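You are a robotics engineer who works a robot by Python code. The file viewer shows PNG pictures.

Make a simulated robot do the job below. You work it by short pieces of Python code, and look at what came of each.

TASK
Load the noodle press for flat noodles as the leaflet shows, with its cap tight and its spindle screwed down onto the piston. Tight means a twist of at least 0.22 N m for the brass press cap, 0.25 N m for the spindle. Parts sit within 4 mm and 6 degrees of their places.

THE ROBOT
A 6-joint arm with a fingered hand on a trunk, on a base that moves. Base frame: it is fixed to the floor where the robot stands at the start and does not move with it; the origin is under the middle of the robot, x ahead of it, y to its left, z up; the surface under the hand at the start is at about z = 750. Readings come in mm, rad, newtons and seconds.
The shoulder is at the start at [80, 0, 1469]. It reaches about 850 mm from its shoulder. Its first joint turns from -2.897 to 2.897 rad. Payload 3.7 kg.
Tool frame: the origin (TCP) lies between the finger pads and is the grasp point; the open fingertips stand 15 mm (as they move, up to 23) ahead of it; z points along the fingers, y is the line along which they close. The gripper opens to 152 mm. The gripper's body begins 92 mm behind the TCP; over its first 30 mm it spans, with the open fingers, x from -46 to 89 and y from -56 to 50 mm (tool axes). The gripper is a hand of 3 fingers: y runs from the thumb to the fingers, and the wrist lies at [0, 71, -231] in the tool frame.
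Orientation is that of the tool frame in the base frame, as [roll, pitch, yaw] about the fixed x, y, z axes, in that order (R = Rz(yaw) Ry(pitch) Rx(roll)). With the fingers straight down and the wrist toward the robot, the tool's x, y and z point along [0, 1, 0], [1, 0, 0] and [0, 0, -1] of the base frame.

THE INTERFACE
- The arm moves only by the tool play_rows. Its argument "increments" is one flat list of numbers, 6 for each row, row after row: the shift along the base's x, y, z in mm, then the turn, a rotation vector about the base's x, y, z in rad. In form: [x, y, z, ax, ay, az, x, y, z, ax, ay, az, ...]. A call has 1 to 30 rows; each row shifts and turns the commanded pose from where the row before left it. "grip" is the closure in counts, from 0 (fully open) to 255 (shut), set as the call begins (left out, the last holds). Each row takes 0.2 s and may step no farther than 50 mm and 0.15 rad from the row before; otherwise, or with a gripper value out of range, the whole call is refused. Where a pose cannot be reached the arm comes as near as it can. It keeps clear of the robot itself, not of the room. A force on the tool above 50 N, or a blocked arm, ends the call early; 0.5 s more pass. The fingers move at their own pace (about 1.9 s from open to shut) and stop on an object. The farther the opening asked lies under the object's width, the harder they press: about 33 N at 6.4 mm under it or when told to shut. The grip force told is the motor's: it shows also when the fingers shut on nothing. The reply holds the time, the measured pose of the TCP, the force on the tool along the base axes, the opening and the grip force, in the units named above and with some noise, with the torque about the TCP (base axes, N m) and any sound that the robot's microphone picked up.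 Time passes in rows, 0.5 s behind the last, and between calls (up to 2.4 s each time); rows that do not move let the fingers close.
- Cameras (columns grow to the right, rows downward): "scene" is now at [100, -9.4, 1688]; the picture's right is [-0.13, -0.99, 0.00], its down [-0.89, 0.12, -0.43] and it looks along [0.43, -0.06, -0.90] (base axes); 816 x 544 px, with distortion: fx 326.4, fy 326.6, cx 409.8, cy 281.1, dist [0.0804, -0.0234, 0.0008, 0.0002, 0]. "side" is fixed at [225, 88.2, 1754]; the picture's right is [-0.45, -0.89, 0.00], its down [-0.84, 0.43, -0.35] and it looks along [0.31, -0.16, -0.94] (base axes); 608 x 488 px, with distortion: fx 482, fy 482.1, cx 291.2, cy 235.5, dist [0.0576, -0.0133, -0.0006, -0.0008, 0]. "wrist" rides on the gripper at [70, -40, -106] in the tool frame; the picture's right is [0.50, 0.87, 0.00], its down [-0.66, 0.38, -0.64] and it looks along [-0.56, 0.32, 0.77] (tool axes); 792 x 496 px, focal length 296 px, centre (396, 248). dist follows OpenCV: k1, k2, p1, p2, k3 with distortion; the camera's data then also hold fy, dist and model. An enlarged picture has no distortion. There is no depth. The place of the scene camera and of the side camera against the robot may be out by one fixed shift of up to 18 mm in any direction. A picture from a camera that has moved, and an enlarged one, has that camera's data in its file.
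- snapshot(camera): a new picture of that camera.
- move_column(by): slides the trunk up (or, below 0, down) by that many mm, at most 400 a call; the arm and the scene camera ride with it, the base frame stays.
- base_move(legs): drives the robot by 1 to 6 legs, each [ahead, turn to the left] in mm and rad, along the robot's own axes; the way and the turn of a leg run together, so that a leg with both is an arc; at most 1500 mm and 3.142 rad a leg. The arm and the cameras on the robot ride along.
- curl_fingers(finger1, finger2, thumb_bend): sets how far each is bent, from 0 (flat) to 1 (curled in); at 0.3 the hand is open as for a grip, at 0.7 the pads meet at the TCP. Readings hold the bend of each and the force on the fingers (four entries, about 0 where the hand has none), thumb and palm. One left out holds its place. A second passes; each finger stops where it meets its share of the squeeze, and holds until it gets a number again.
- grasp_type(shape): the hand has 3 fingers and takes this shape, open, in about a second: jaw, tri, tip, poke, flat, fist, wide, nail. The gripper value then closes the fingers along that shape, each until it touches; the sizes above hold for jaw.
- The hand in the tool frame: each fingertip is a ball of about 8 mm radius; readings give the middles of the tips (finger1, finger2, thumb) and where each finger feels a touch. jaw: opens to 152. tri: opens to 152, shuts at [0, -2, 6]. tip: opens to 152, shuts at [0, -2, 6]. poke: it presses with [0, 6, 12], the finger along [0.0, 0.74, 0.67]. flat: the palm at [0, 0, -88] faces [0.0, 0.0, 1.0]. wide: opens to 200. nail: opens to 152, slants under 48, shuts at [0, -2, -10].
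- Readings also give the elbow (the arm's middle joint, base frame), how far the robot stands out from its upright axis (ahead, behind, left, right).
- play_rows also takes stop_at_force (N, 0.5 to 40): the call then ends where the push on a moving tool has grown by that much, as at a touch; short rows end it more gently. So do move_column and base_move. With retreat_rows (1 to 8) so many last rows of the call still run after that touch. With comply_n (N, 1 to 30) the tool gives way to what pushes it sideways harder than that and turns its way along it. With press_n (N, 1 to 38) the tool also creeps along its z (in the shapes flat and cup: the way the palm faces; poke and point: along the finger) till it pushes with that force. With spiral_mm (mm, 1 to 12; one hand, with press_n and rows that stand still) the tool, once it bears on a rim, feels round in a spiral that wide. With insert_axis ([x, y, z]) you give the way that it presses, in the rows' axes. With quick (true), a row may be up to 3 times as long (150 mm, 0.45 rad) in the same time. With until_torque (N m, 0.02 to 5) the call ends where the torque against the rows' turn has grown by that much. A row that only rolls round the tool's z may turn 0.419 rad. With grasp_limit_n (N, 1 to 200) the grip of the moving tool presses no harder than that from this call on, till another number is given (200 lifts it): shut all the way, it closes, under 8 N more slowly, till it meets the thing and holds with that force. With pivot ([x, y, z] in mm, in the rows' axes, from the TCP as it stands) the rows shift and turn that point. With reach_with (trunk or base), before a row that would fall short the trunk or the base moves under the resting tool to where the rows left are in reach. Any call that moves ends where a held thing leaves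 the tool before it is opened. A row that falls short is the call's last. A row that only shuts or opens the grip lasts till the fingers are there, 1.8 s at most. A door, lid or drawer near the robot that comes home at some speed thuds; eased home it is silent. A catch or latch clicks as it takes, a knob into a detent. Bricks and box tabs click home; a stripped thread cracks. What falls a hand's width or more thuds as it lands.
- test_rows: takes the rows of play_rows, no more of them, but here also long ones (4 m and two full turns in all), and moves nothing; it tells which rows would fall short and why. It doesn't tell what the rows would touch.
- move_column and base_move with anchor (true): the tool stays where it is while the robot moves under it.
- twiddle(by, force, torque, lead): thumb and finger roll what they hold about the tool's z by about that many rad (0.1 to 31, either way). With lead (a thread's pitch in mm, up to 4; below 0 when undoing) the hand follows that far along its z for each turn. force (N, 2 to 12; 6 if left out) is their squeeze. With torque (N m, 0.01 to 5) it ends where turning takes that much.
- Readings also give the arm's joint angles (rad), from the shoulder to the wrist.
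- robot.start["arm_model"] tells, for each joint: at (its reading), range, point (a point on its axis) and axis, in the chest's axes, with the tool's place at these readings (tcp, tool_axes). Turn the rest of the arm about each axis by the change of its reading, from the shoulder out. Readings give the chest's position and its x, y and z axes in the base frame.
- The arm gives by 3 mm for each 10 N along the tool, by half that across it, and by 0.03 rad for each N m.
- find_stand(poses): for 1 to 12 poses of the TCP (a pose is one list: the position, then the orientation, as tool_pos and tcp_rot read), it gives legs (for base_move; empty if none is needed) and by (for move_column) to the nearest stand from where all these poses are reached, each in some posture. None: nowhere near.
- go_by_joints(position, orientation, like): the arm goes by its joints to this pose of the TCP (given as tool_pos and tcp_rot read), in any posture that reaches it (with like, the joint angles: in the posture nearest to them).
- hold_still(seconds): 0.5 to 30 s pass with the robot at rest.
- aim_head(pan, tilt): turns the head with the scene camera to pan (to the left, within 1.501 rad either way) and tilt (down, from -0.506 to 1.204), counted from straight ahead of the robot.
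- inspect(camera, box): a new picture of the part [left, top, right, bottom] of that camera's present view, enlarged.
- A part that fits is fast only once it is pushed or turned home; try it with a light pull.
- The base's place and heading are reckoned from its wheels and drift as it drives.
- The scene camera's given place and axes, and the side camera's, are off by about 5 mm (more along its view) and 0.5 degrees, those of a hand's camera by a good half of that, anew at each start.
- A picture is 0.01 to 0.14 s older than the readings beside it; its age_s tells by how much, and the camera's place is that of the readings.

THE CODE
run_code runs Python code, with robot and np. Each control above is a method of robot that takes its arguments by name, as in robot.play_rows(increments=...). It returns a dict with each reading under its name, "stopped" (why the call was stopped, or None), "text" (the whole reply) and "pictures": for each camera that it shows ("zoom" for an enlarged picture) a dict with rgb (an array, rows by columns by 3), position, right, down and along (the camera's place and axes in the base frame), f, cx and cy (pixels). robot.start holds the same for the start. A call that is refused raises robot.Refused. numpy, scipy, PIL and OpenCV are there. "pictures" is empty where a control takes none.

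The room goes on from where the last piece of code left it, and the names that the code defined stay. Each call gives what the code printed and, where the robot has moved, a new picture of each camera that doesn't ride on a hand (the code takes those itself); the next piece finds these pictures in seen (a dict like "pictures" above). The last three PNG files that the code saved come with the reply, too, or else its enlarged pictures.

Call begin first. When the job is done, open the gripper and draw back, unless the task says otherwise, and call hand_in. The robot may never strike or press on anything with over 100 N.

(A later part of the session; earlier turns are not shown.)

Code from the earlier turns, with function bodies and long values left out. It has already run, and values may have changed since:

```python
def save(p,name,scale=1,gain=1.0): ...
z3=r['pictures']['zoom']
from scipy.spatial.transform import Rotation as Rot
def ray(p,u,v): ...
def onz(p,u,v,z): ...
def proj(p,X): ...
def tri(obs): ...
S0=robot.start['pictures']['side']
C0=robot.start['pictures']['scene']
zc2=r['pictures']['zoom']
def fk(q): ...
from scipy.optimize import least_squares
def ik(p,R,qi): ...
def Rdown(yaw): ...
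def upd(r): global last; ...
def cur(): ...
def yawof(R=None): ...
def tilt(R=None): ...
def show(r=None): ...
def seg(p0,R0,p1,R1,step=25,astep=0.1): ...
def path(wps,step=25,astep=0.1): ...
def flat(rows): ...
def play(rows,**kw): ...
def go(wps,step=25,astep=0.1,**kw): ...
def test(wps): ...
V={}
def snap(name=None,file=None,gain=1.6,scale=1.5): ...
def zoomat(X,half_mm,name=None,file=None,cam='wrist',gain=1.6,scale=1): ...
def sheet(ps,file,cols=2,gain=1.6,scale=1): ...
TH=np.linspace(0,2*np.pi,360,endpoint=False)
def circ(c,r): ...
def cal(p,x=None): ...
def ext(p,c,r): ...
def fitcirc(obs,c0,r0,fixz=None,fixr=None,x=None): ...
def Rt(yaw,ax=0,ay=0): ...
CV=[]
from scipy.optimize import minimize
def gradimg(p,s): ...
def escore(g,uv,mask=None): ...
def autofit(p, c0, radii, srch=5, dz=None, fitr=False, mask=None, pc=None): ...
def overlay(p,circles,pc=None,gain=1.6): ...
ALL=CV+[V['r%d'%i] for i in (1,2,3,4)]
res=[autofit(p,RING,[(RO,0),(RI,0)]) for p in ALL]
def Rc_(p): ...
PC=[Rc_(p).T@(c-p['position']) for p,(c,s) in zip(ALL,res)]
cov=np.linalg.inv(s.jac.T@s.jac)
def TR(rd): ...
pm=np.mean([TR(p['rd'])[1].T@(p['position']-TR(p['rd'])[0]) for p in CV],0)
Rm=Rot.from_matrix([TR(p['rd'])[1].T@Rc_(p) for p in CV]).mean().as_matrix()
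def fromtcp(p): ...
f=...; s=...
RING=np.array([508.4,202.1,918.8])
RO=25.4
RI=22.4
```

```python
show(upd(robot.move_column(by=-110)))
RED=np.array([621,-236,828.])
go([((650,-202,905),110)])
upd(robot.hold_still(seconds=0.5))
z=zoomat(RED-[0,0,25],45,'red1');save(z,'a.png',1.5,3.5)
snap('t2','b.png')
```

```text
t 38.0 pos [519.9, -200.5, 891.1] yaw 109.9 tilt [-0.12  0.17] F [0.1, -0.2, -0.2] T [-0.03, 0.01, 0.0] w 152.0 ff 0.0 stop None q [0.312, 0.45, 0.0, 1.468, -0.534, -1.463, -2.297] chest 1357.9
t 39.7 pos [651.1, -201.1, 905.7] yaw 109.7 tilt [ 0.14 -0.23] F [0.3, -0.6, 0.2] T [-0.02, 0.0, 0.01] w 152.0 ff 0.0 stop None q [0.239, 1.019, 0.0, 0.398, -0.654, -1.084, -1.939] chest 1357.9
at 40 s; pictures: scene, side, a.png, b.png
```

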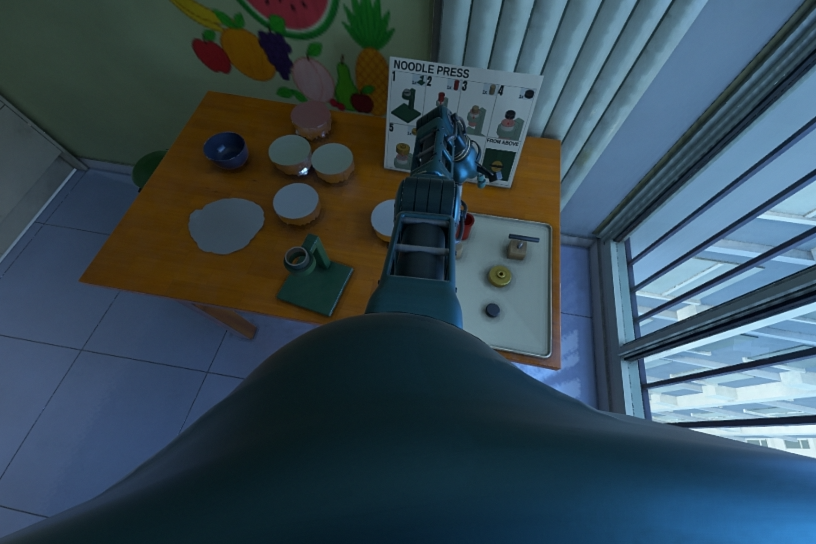

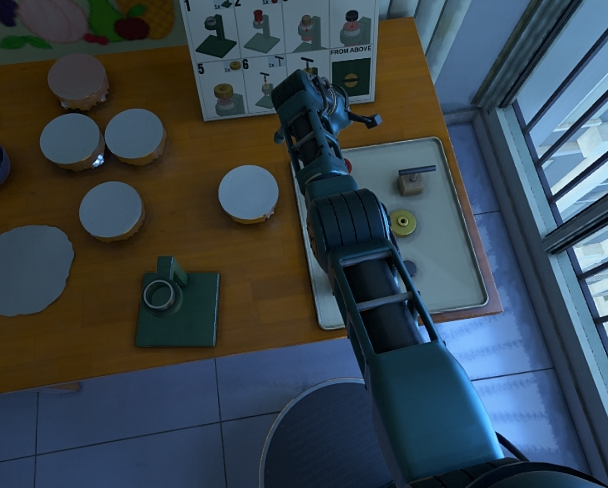

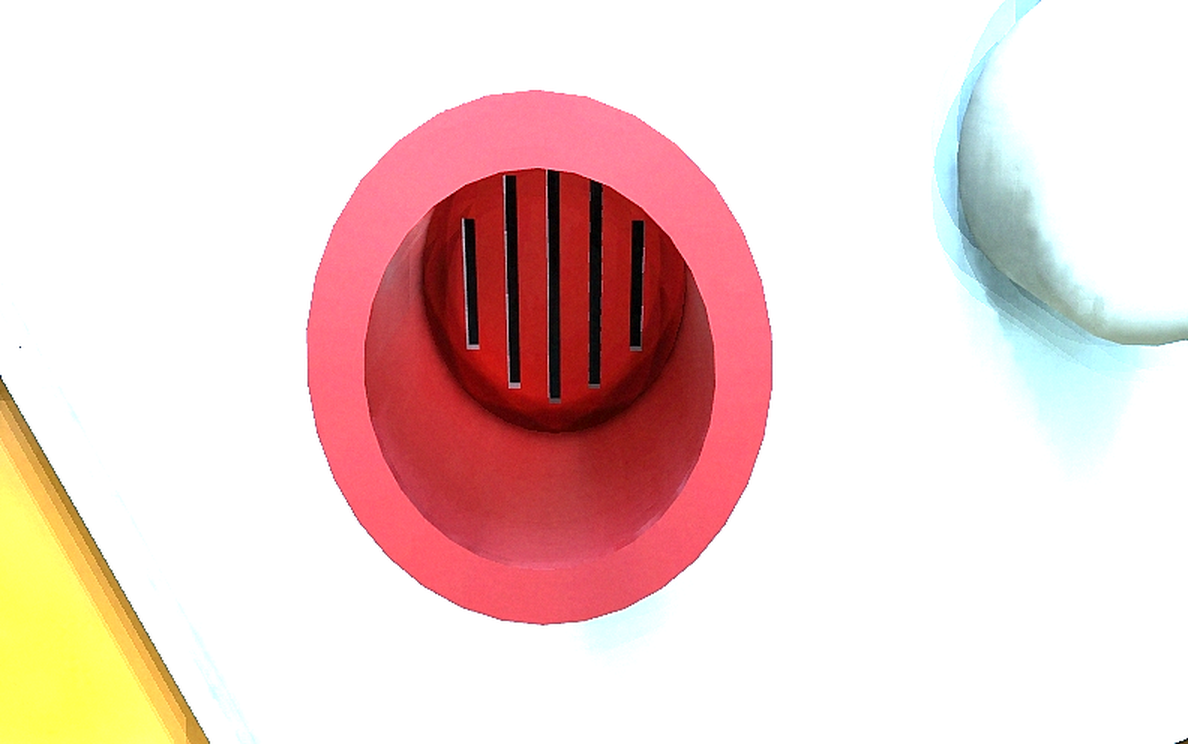

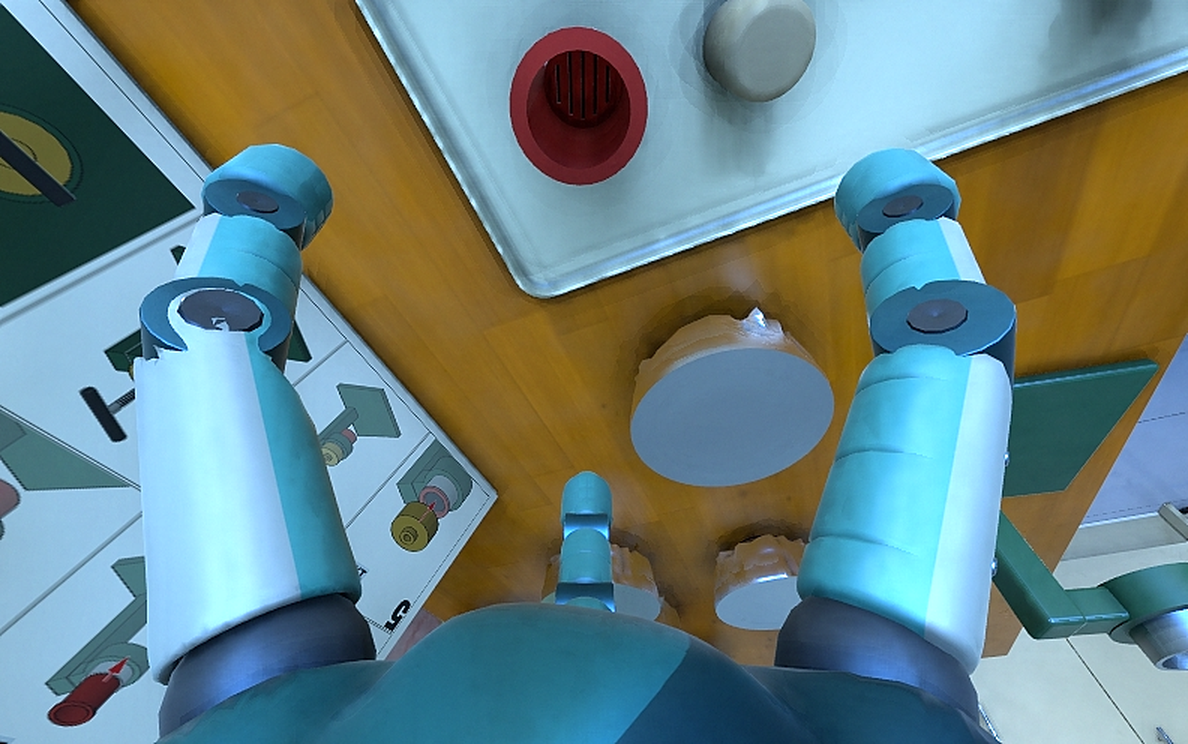

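```python
DOUGH=np.array([553,-201,800.])
go([((600,-270,880),110)]);upd(robot.hold_still(seconds=0.5))
zoomat(RED-[0,0,35],65,'red2');zoomat(DOUGH-[0,0,20],50,'d2')
go([((560,-230,880),70)]);upd(robot.hold_still(seconds=0.5))
zoomat(RED-[0,0,35],65,'red3');zoomat(DOUGH-[0,0,20],50,'d3')
sheet([V[k] for k in ('red2','red3','d2','d3')],'a.png',gain=1.3)
snap('t3','b.png')
```

```text
t 41.7 pos [598.9, -269.1, 879.8] yaw 110.0 tilt [0.11 0.38] F [-0.4, -0.4, 0.1] T [0.0, 0.02, 0.02] w 152.0 ff 0.1 stop None q [0.393, 0.829, 0.0, 0.71, -0.555, -1.096, -2.162] chest 1357.9
t 44.0 pos [561.8, -230.3, 878.3] yaw 70.0 tilt [-0.43 -0.18] F [-0.1, 0.5, -0.7] T [0.01, 0.03, -0.03] w 152.0 ff 0.0 stop None q [0.311, 0.805, 0.0, 0.754, -0.702, -1.588, -1.539] chest 1357.9
at 44 s; pictures: scene, side, a.png, b.png
```

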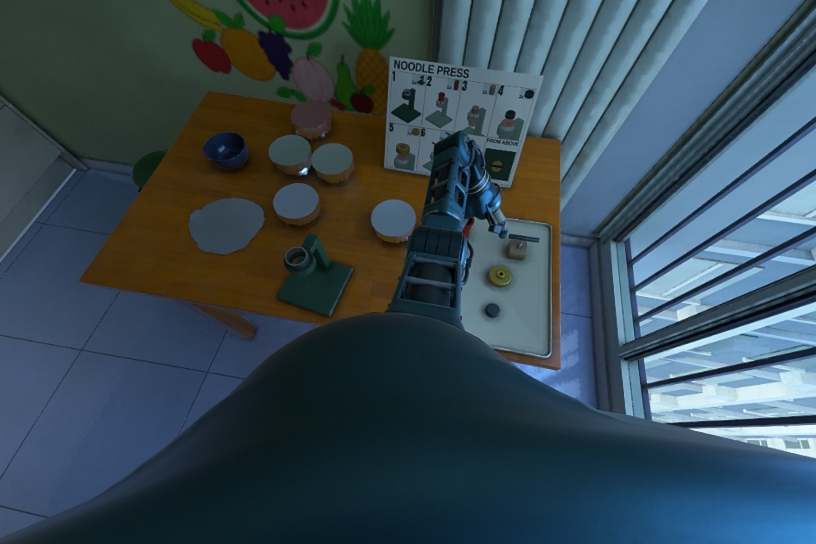

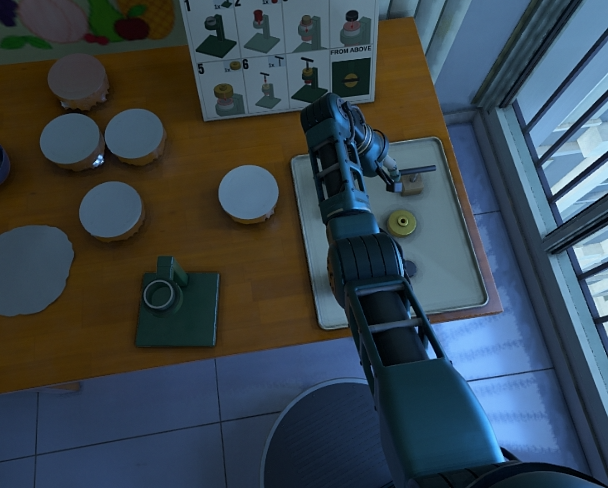

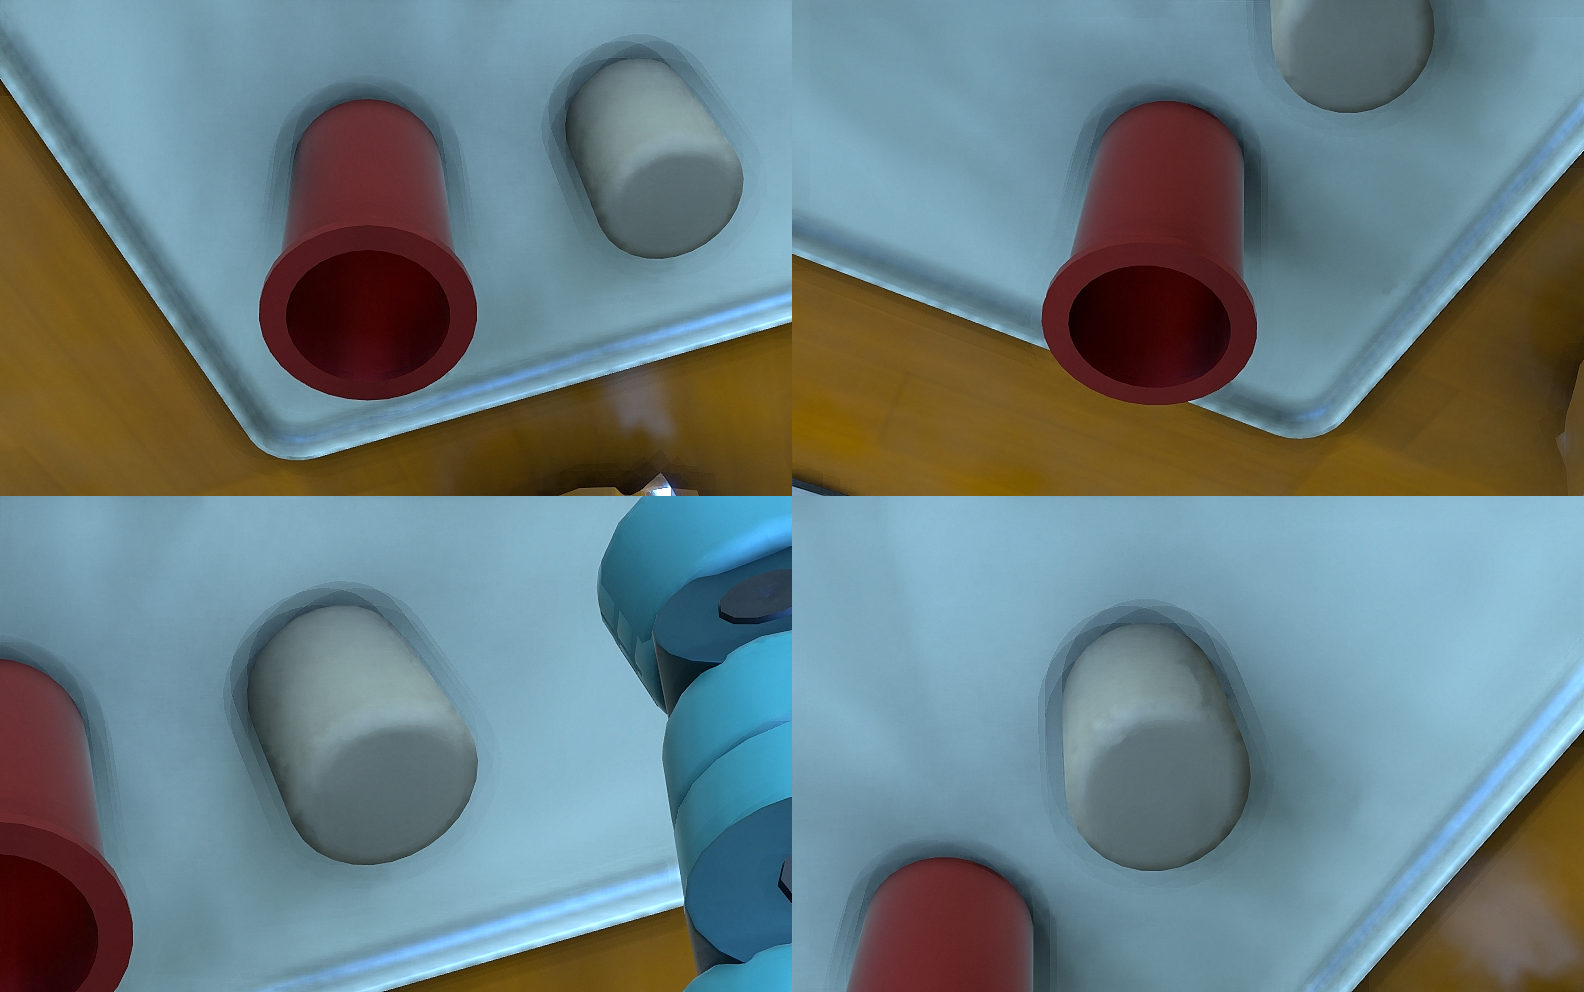

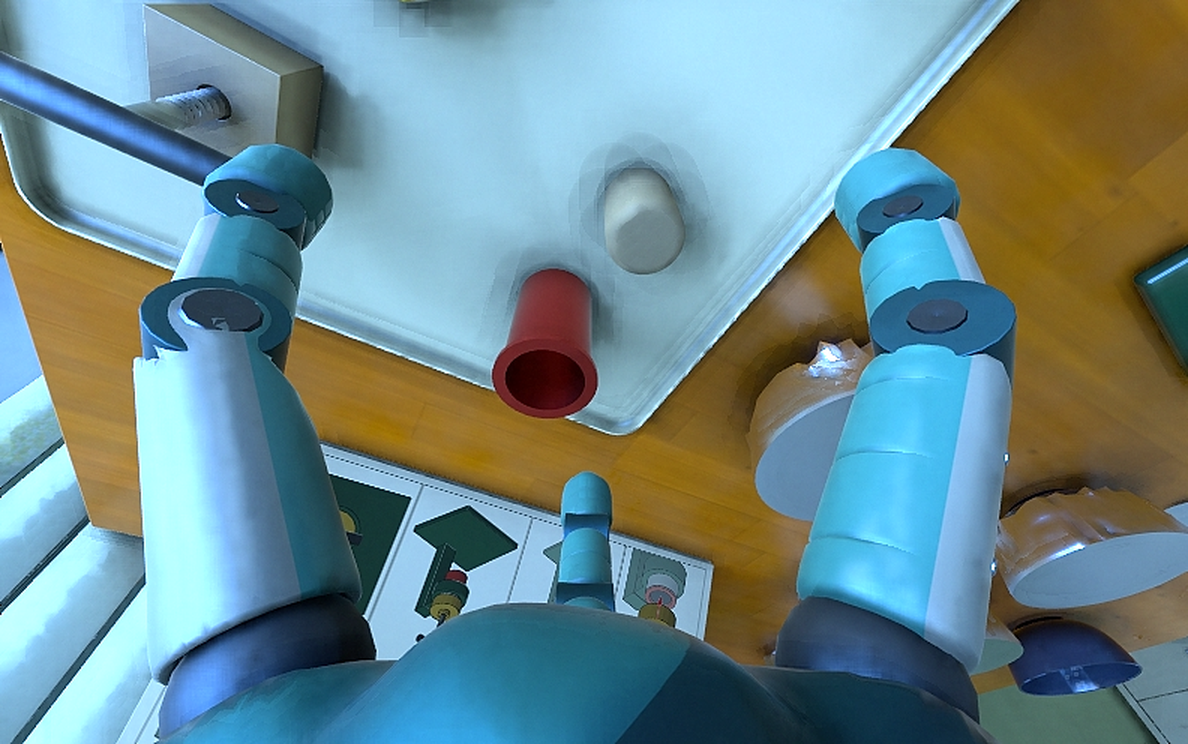

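```python
nan=np.nan
o=[(V['red1'],np.array([307,773,90,624])/1.5),(V['red2'],(259,477,225,400)),(V['red3'],(250,465,242,405))]
print('flange',fitcirc(o,RED,25))
i=[(V['red1'],np.array([365,715,168,569])/1.5),(V['red2'],(286,450,250,381)),(V['red3'],(277,438,265,388))]
print('inner',fitcirc(i,RED,19))
RED=fitcirc(o,RED,25)[0][:3]
# body: bottom silhouette
def silr(p,c,u,v):
    o,d=ray(cal(p),u,v);n=np.cross(d,[0,0,1.]);n/=np.linalg.norm(n);return (o-c)@n
print('body r',silr(V['red2'],RED,287,215),silr(V['red2'],RED,448,215),silr(V['red3'],RED,1079-792,225),silr(V['red3'],RED,1243-792,200))
for p,vv in ((V['red2'],99),(V['red3'],101)):
    print([(z,round(ext(cal(p),[RED[0],RED[1],z],21.5)[2]-vv,1)) for z in (750,752,754,756,758)])
print('inner bottom',[(z,round(ext(cal(V['red1']),[RED[0],RED[1],z],19)[3]-432/1.5,1)) for z in (754,758,762,766)])
print('dough top',fitcirc([(V['d2'],(315,462,232,353)),(V['d3'],(1088-792,1231-792,726-496,855-496))],DOUGH,12))
print('dough',tri([(cal(V['d2']),389,292),(cal(V['d3']),1159-792,790-496)]))
D=tri([(cal(V['d2']),389,292),(cal(V['d3']),1159-792,790-496)])[0]
print(silr(V['d2'],D,270,770-496),silr(V['d2'],D,430,670-496),silr(V['d3'],D,1064-792,750-496),silr(V['d3'],D,1234-792,710-496))
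```

```text
flange (array([ 622.439, -239.558,  827.174,   25.127]), array([-0.887, -0.794, -0.186, -0.121,  0.822,  0.771, -0.53 , -0.567,  0.432,  0.467,  0.694,  0.42 ]))
inner (array([ 622.425, -239.612,  827.268,   18.906]), array([-0.88 , -0.802, -0.165, -0.187,  0.811,  0.743, -0.528, -0.477,  0.364,  0.538,  0.704,  0.348]))
body r 22.45355571866463 -20.68779833845404 22.21294697082735 -21.312334807910634
[(750, np.float64(-6.6)), (752, np.float64(-3.7)), (754, np.float64(-0.8)), (756, np.float64(2.2)), (758, np.float64(5.1))]
[(750, np.float64(-4.1)), (752, np.float64(-0.8)), (754, np.float64(2.5)), (756, np.float64(5.8)), (758, np.float64(9.1))]
inner bottom [(754, np.float64(-2.7)), (758, np.float64(1.2)), (762, np.float64(5.2)), (766, np.float64(9.4))]
dough top (array([ 555.917, -205.168,  802.796,   13.015]), array([ 0.429, -0.2  , -0.768, -0.088,  0.515, -0.151,  0.07 ,  0.811]))
dough (array([ 555.444, -205.326,  802.41 ]), [0.44, 0.44])
18.803901796605153 -16.67970509311163 17.43338824617146 -17.899554328479272
at 44 s; pictures: none, as the robot has not moved
```

```python
DOUGH=np.array([555.6,-205.2,802.6])
go([((RED[0],RED[1],885),100)])
def grip(g,n=1,**kw):
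    r=upd(robot.play_rows(increments=[0.]*6*n,grip=int(g),**kw));return r
GM={}
for g in (100,130,155,180,200,220,240):
    r=grip(g,3);GM[g]=r
    print(g,r['width'],r['bend'],r['fingertips'],r['finger_force'])
    if g in(180,240): snap('g%d'%g)
sheet([V['g180'],V['g240']],'a.png',cols=1,scale=1.3)
grip(130,3);show()
```

```text
t 46.1 pos [621.4, -240.0, 886.8] yaw 100.1 tilt [-0.12  0.36] F [-0.3, 0.3, 0.6] T [0.01, 0.02, -0.03] w 152.0 ff 0.1 stop None q [0.312, 1.028, 0.0, 0.311, -0.691, -1.084, -1.805] chest 1357.9
100 93.9 [0.46, 0.46, 0.46] [[47.0, 26.8, 6.9], [-46.8, 27.1, 6.1], [0.0, -55.3, 6.8]] 0.1
130 73.3 [0.5, 0.5, 0.51] [[38.0, 22.6, 5.7], [-39.0, 22.8, 5.9], [0.5, -44.8, 7.6]] 0.0
155 60.3 [0.55, 0.55, 0.54] [[31.7, 18.7, 6.1], [-32.3, 18.4, 5.5], [0.7, -38.5, 6.0]] 0.0
180 44.2 [0.59, 0.59, 0.58] [[26.1, 15.8, 5.9], [-25.8, 15.4, 5.8], [-0.4, -30.6, 6.1]] 0.1
200 33.2 [0.62, 0.62, 0.61] [[20.6, 11.7, 5.7], [-21.5, 11.9, 5.4], [0.2, -25.4, 6.0]] 0.0
220 21.0 [0.65, 0.66, 0.64] [[14.9, 9.5, 5.5], [-15.2, 9.4, 5.1], [0.3, -17.5, 5.4]] 0.1
240 9.4 [0.69, 0.69, 0.67] [[9.3, 5.3, 4.4], [-9.4, 6.2, 4.8], [0.3, -12.0, 5.3]] 0.0
t 57.5 pos [621.2, -239.7, 886.7] yaw 100.0 tilt [-0.01  0.38] F [0.1, -0.1, -0.3] T [0.0, -0.02, 0.03] w 73.8 ff 0.0 stop None q [0.311, 1.025, 0.0, 0.314, -0.691, -1.086, -1.803] chest 1357.9
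at 58 s; pictures: scene, side, a.png
```

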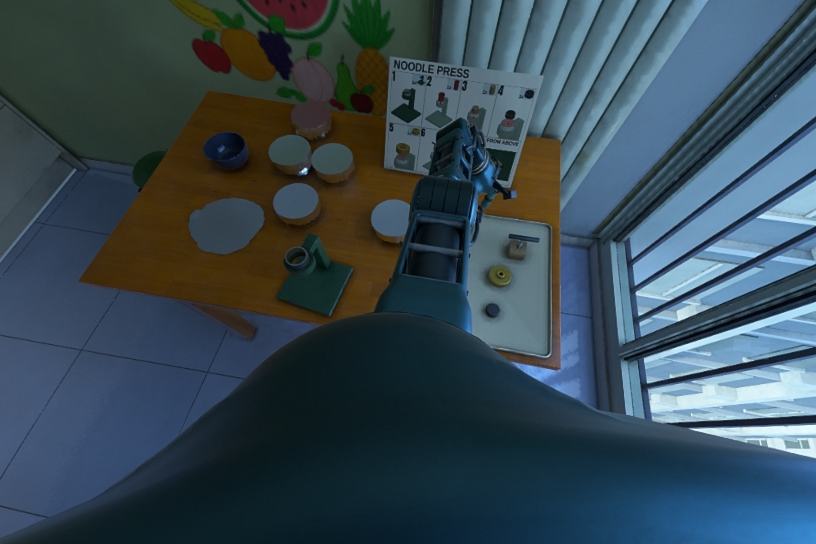

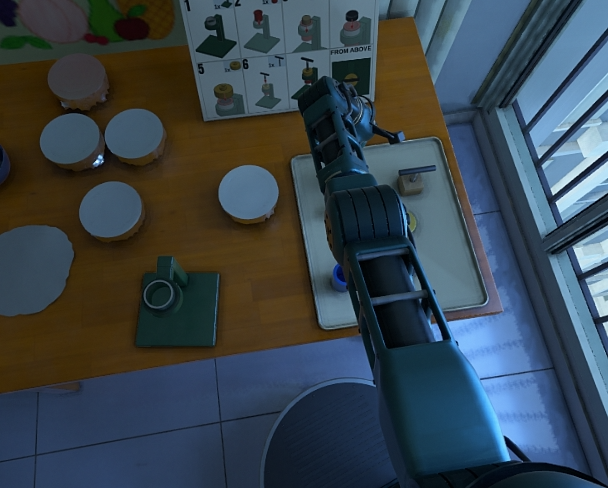

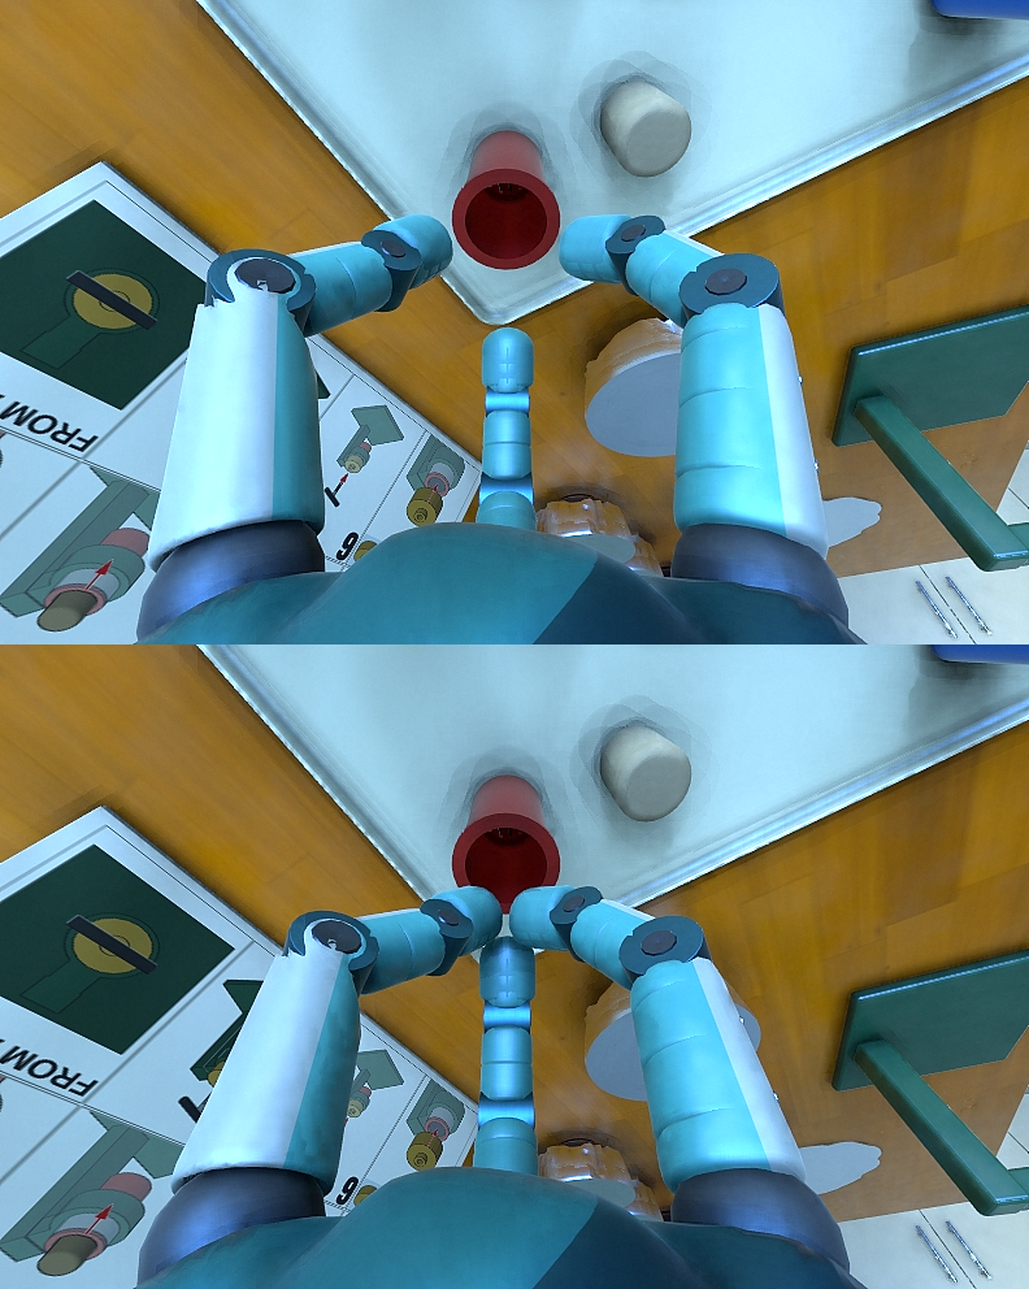

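```python
show(upd(robot.move_column(by=-100,anchor=True)))
def fine(p,y,tol=0.5,n=3,**kw):
    R1=Rdown(np.radians(y)) if np.isscalar(y) else y
    for k in range(n):
        p0,R0=cur();d=np.array(p)-p0;rv=Rot.from_matrix(R1@R0.T).as_rotvec()
        if np.abs(d).max()<tol and np.abs(rv).max()<0.005: break
        r=play(seg(p0,R0,p,R1,10,0.05)+[[0.]*6],**kw)
        if r['stopped']: break
    show()
go([((RED[0],RED[1],855),120)]);fine((RED[0],RED[1],855),120)
z=zoomat(RED,50,'red4')
c,s=autofit(z,RED,[(25.1,0),(18.9,0)],srch=3);print(c,s,c-cur()[0])
save(overlay(z,[(c,25.1),(c,18.9)]),'a.png')
```

```text
t 59.6 pos [621.5, -240.1, 887.2] yaw 100.0 tilt [0.   0.33] F [0.5, -0.5, -0.7] T [0.0, -0.01, 0.03] w 73.8 ff 0.1 stop None q [0.311, 0.93, 0.0, 0.908, -0.602, -1.485, -2.114] chest 1258.2
t 60.8 pos [623.8, -238.7, 854.5] yaw 120.2 tilt [ 0.13 -0.23] F [-0.5, 0.0, -0.3] T [0.02, -0.02, 0.03] w 73.8 ff 0.1 stop None q [0.337, 0.826, 0.0, 0.998, -0.452, -1.281, -2.426] chest 1258.3
t 62.5 pos [622.6, -239.3, 854.5] yaw 119.8 tilt [-0.    0.24] F [-0.5, -0.7, 0.4] T [0.0, 0.02, -0.03] w 73.8 ff 0.0 stop None q [0.337, 0.833, 0.0, 0.991, -0.45, -1.29, -2.421] chest 1258.3
[ 622.793 -239.683  828.052] 9.056697189899086 [  0.193  -0.383 -26.448]
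at 63 s; pictures: scene, side, a.png
```

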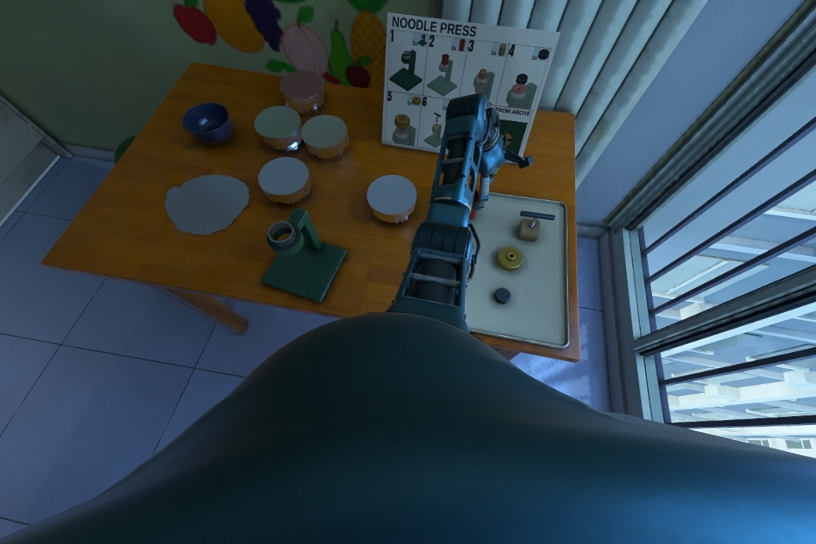

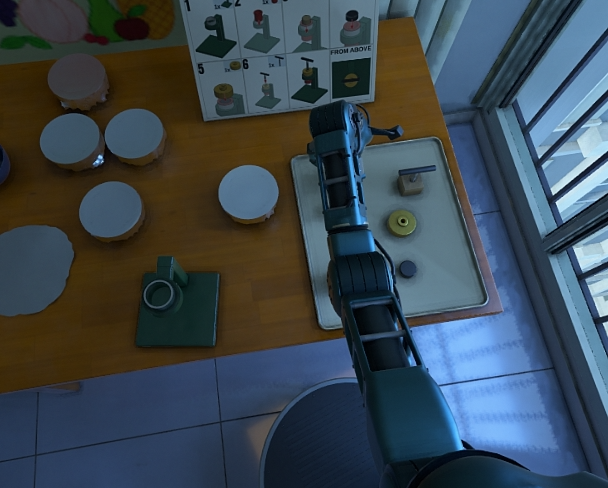

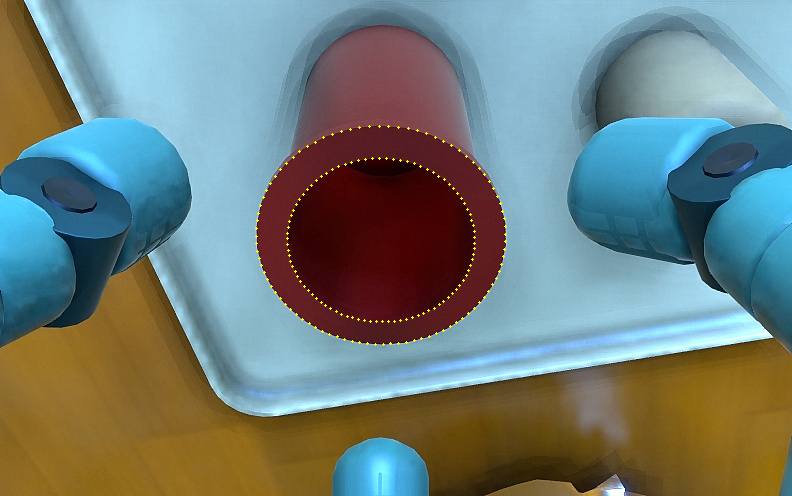

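```python
go([((622.7,-239.6,821),120)],step=8,stop_at_force=6)
fine((622.7,-239.6,821),120)
grip(170,2);r=grip(255,4,grasp_limit_n=15);print(r['text'])
z=zoomat(RED,50,'red5')
c,s=autofit(z,RED,[(25.1,0),(18.9,0)],srch=3);print(c,s,c-cur()[0])
p,R=cur();go([(p+[0,0,20],R)],step=5)
z2=zoomat(c+[0,0,20],50,'red6')
c2,s=autofit(z2,c+[0,0,20],[(25.1,0),(18.9,0)],srch=3);print(c2,s,c2-cur()[0])
sheet([overlay(z,[(c,25.1),(c,18.9)]),overlay(z2,[(c2,25.1),(c2,18.9)])],'a.png',gain=1)
```

```text
t 64.4 pos [623.1, -240.2, 820.8] yaw 120.3 tilt [-0.11 -0.37] F [-0.5, 0.5, -0.6] T [0.01, -0.02, 0.03] w 73.8 ff 0.1 stop None q [0.337, 0.817, 0.0, 0.894, -0.473, -1.182, -2.377] chest 1258.3
t 65.8 pos [623.3, -241.6, 821.9] yaw 119.8 tilt [ 0.29 -0.4 ] F [0.0, -1.2, 0.0] T [0.02, -0.02, 0.01] w 73.8 ff 0.2 stop None q [0.337, 0.817, 0.0, 0.895, -0.476, -1.18, -2.363] chest 1258.3
t: 69.4
tool_pos: [623.2, -240.7, 821.3]
tcp_rot: [-3.133, 0.001, -2.622]
ft_force: [-0.2, -1.4, 0.5]
mean force: [-0.07, -0.07, -0.05]
ft_torque: [0.0, 0.01, -0.02]
width: 38.9
finger_force: 13.5
shape: jaw
bend: [0.6, 0.61, 0.6]
finger forces: [12.1, 10.8, 0.1, 0.0, 12.3, 0.0]
fingertips: [[23.8, 14.6, 6.1], [-23.3, 13.2, 6.6], [0.4, -26.6, 6.1]]
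touch: [[20.2, 10.0, 6.1], [-18.0, 10.3, 6.4], [0.5, -21.9, 6.1]]
joint angles: [0.337, 0.817, 0.0, 0.894, -0.476, -1.178, -2.363]
elbow: [334.1, -87.2, 1051.0]
joints allow a turn about the tool's z of: [0.524, -0.524]
trunk travel left (down, up): [-619.0, 221.0]
robot x, y, heading: [1.0, -1.6, -0.003]
stands out: [673.0, 268.0, 304.0, 337.0]
chest position: [0.1, 0.1, 1258.3]
chest axes: [[1.0, 0.0, -0.0002], [0.0, 1.0, 0.0001], [0.0002, -0.0001, 1.0]]
head pan, tilt: [-0.134, 1.126]
[ 622.712 -240.939  828.032] 7.748616110116032 [-0.488 -0.239  6.732]
t 70.7 pos [622.5, -241.7, 842.4] yaw 119.8 tilt [ 0.29 -0.4 ] F [0.9, 0.4, -0.6] T [0.02, 0.02, -0.02] w 39.0 ff 14.9 stop None q [0.337, 0.819, 0.0, 0.967, -0.464, -1.244, -2.4] chest 1258.3
[ 622.112 -241.056  849.172] 7.171500145615907 [-0.388  0.644  6.772]
at 71 s; pictures: scene, side, a.png
```

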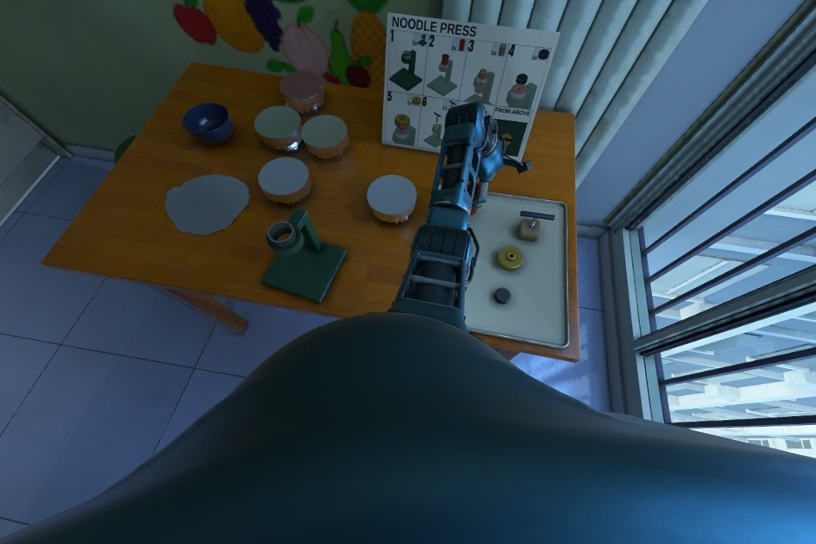

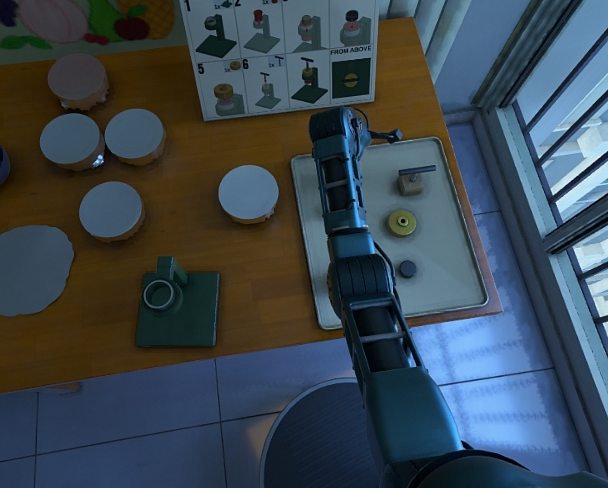

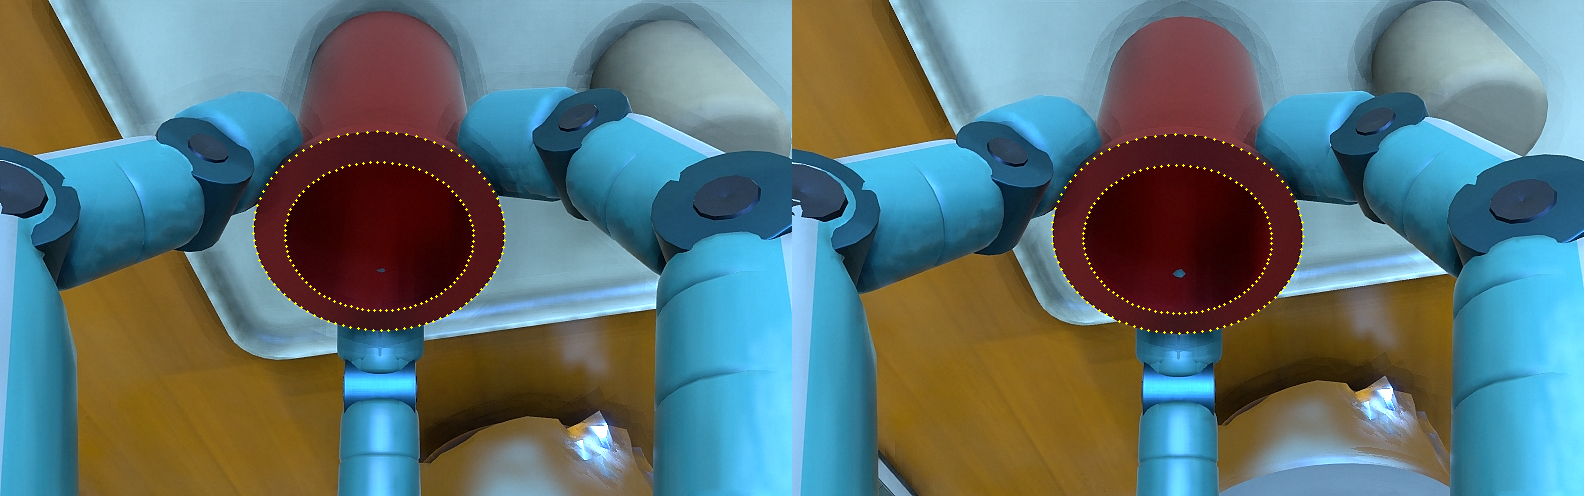

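```python
Rg=cur()[1]
def Rz(d): return Rot.from_rotvec([0,0,np.radians(d)]).as_matrix()
p,R=cur();go([(p+[-20,0,20],R)],step=10)
show(upd(robot.move_column(by=210)))
RB=Rz(13)@Rg
go([((540,0,1040),Rz(6)@Rg),((RING[0],RING[1],1030),RB)],step=30)
go([((RING[0],RING[1],998),RB)],step=8)
upd(robot.hold_still(seconds=0.5));show()
z=zoomat(RING+[0,0,35],65,'ins1');save(z,'a.png',1.5)
```

```text
t 71.8 pos [601.6, -239.5, 860.5] yaw 119.8 tilt [ 0.42 -0.39] F [0.7, -0.1, -0.8] T [-0.01, 0.02, -0.02] w 39.0 ff 14.8 stop None q [0.351, 0.754, 0.0, 1.173, -0.442, -1.365, -2.475] chest 1258.3
t 75.0 pos [602.7, -240.5, 1068.5] yaw 119.8 tilt [ 0.29 -0.4 ] F [1.0, 0.2, -1.0] T [0.0, 0.01, 0.01] w 38.9 ff 15.1 stop None q [0.351, 0.754, 0.0, 1.166, -0.442, -1.361, -2.473] chest 1467.7
t 79.4 pos [508.1, 202.2, 1032.6] yaw 132.8 tilt [ 0.26 -0.2 ] F [-0.7, -0.1, -1.1] T [0.0, 0.01, 0.0] w 38.9 ff 14.9 stop None q [-0.592, 0.527, 0.0, 1.454, -0.712, -1.782, -1.955] chest 1467.8
t 81.1 pos [509.4, 202.9, 999.2] yaw 132.8 tilt [ 0.26 -0.2 ] F [-0.3, 0.0, -0.6] T [-0.03, 0.04, -0.01] w 38.9 ff 15.2 stop None q [-0.592, 0.506, 0.0, 1.358, -0.698, -1.693, -1.878] chest 1467.8
t 81.6 pos [509.4, 202.9, 999.2] yaw 132.8 tilt [ 0.26 -0.2 ] F [-0.2, -0.4, -0.6] T [0.02, 0.0, -0.06] w 38.9 ff 14.9 stop None q [-0.592, 0.506, 0.0, 1.358, -0.698, -1.693, -1.878] chest 1467.8
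at 82 s; pictures: scene, side, a.png
```

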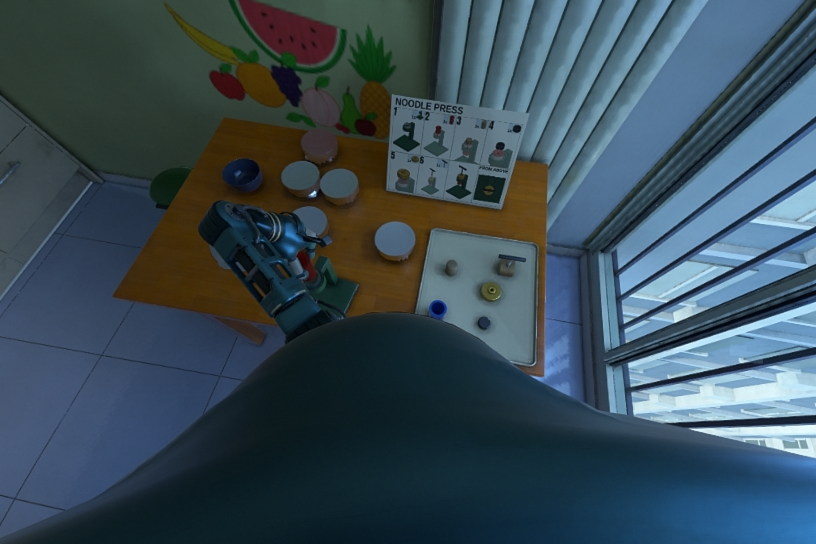

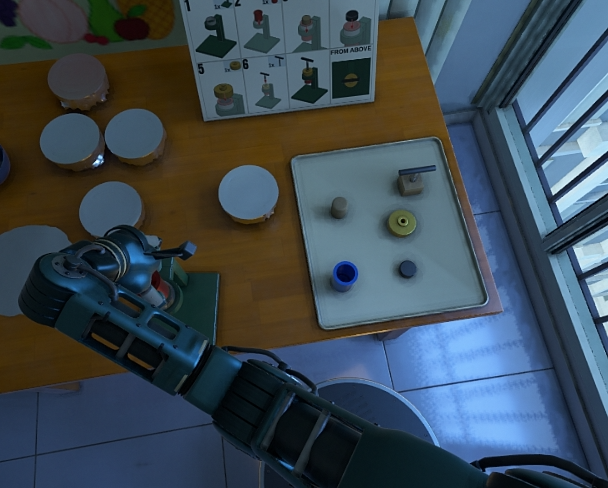

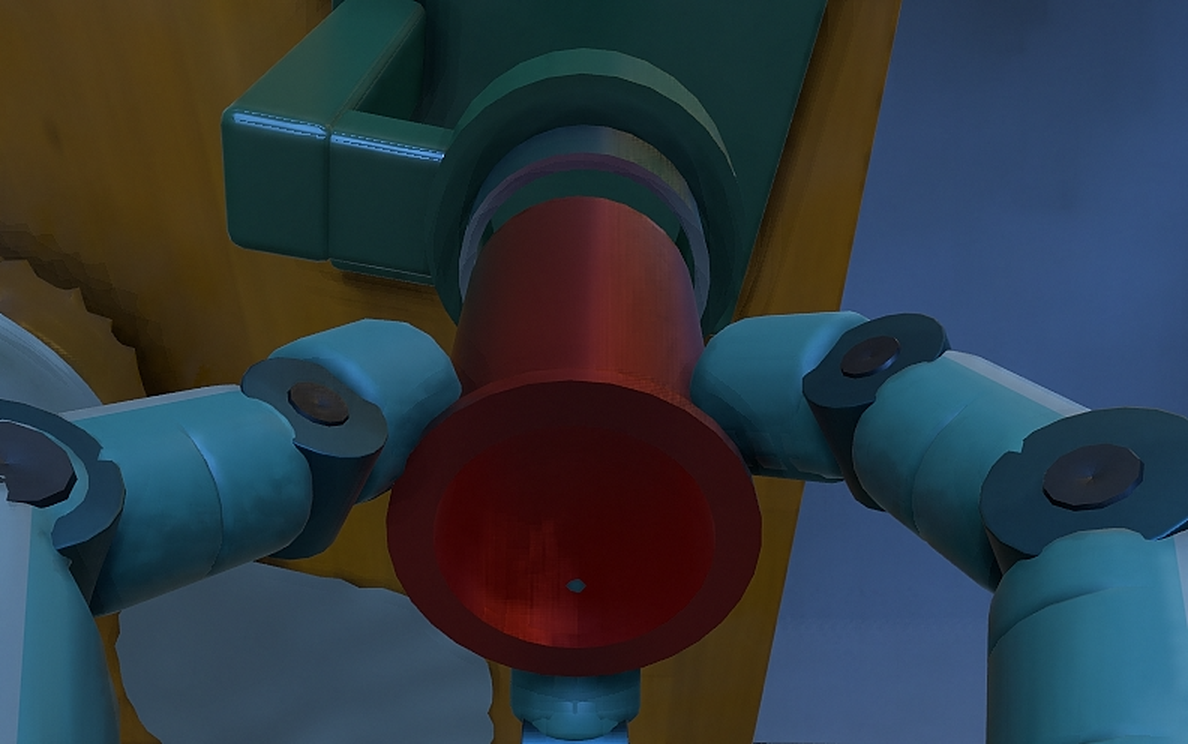

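```python
def nearmask(p,c,half=85):
    d=np.array(p['position'])[:2]-np.array(c)[:2];a=np.arctan2(d[1],d[0])
    return np.abs((TH-a+np.pi)%(2*np.pi)-np.pi)<np.radians(half)
def fitxy(p,c0,radii,mask,srch=3):
    pc=cal(p)
    def sc(v,g): return -sum(escore(g,proj(pc,circ(np.array(c0)+[v[0],v[1],h],r)),mask) for r,h in radii)
    g=gradimg(p,2.0)
    best=min(((sc((a,b),g),a,b) for a in np.arange(-srch,srch+.1,0.4) for b in np.arange(-srch,srch+.1,0.4)))
    v=np.array(best[1:],float);g=gradimg(p,1.0)
    v=minimize(sc,v,args=(g,),method='Nelder-Mead',options=dict(initial_simplex=v+np.r_[[[0,0]],np.eye(2)*0.3],xatol=0.01,fatol=1e-4)).x
    return np.array(c0)+[v[0],v[1],0],-sc(v,g)
def barrel_check(z):
    p,R=cur()
    top,s=autofit(z,p+[0,0,6.7],[(25.1,0),(18.9,0)],srch=2)
    bot,s2=fitxy(z,top-[0,0,73.7],[(21.6,0)],nearmask(z,top,70))
    rg,s3=fitxy(z,RING,[(RO,0),(RI,0)],nearmask(z,top,85))
    print('top',top,'bot',bot,'ring',rg,s,s2,s3)
    save(overlay(z,[(top,25.1),(bot,21.6),(rg,RO),(rg,RI)],gain=2.2),'a.png',1.5)
    return top,bot,rg
top,bot,rg=barrel_check(z)
```

```text
top [ 508.32   201.649 1004.802] bot [508.205 201.637 931.102] ring [507.692 201.805 918.8  ] 5.986152066913185 4.026469548190161 6.189019559547388
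at 82 s; pictures: a.png
```

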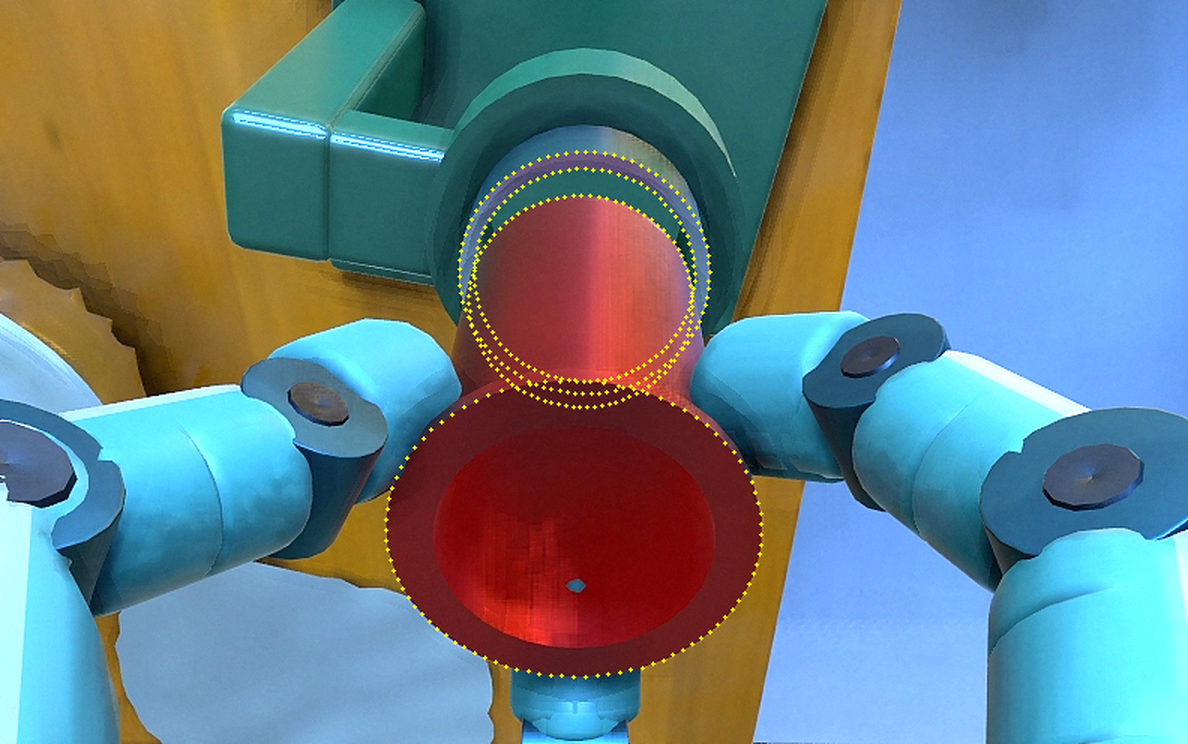

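```python
def rel(d,rv=(0,0,0),n=None,step=3,tail=1,**kw):
    d=np.array(d,float);rv=np.array(rv,float)
    n=n or max(1,int(np.ceil(max(np.linalg.norm(d)/step,np.linalg.norm(rv)/0.1))))
    r=play([list(np.r_[d,rv]/n)]*n+[[0.]*6]*tail,**kw);show(r);return r
rel([-0.5,0.15,-9.5],step=2,stop_at_force=3)
z=zoomat(RING+[0,0,35],65,'ins2');top,bot,rg=barrel_check(z)
```

```text
t 83.4 pos [509.4, 202.1, 989.4] yaw 132.8 tilt [ 0.26 -0.2 ] F [-0.2, -0.2, -0.5] T [-0.01, 0.02, 0.01] w 38.9 ff 15.0 stop None q [-0.59, 0.499, 0.0, 1.335, -0.696, -1.669, -1.859] chest 1467.8
top [508.005 200.107 995.915] bot [507.955 200.057 922.215] ring [508.633 201.877 918.8  ] 5.649187967225156 3.864217499863225 5.541243815975298
at 83 s; pictures: scene, side, a.png
```

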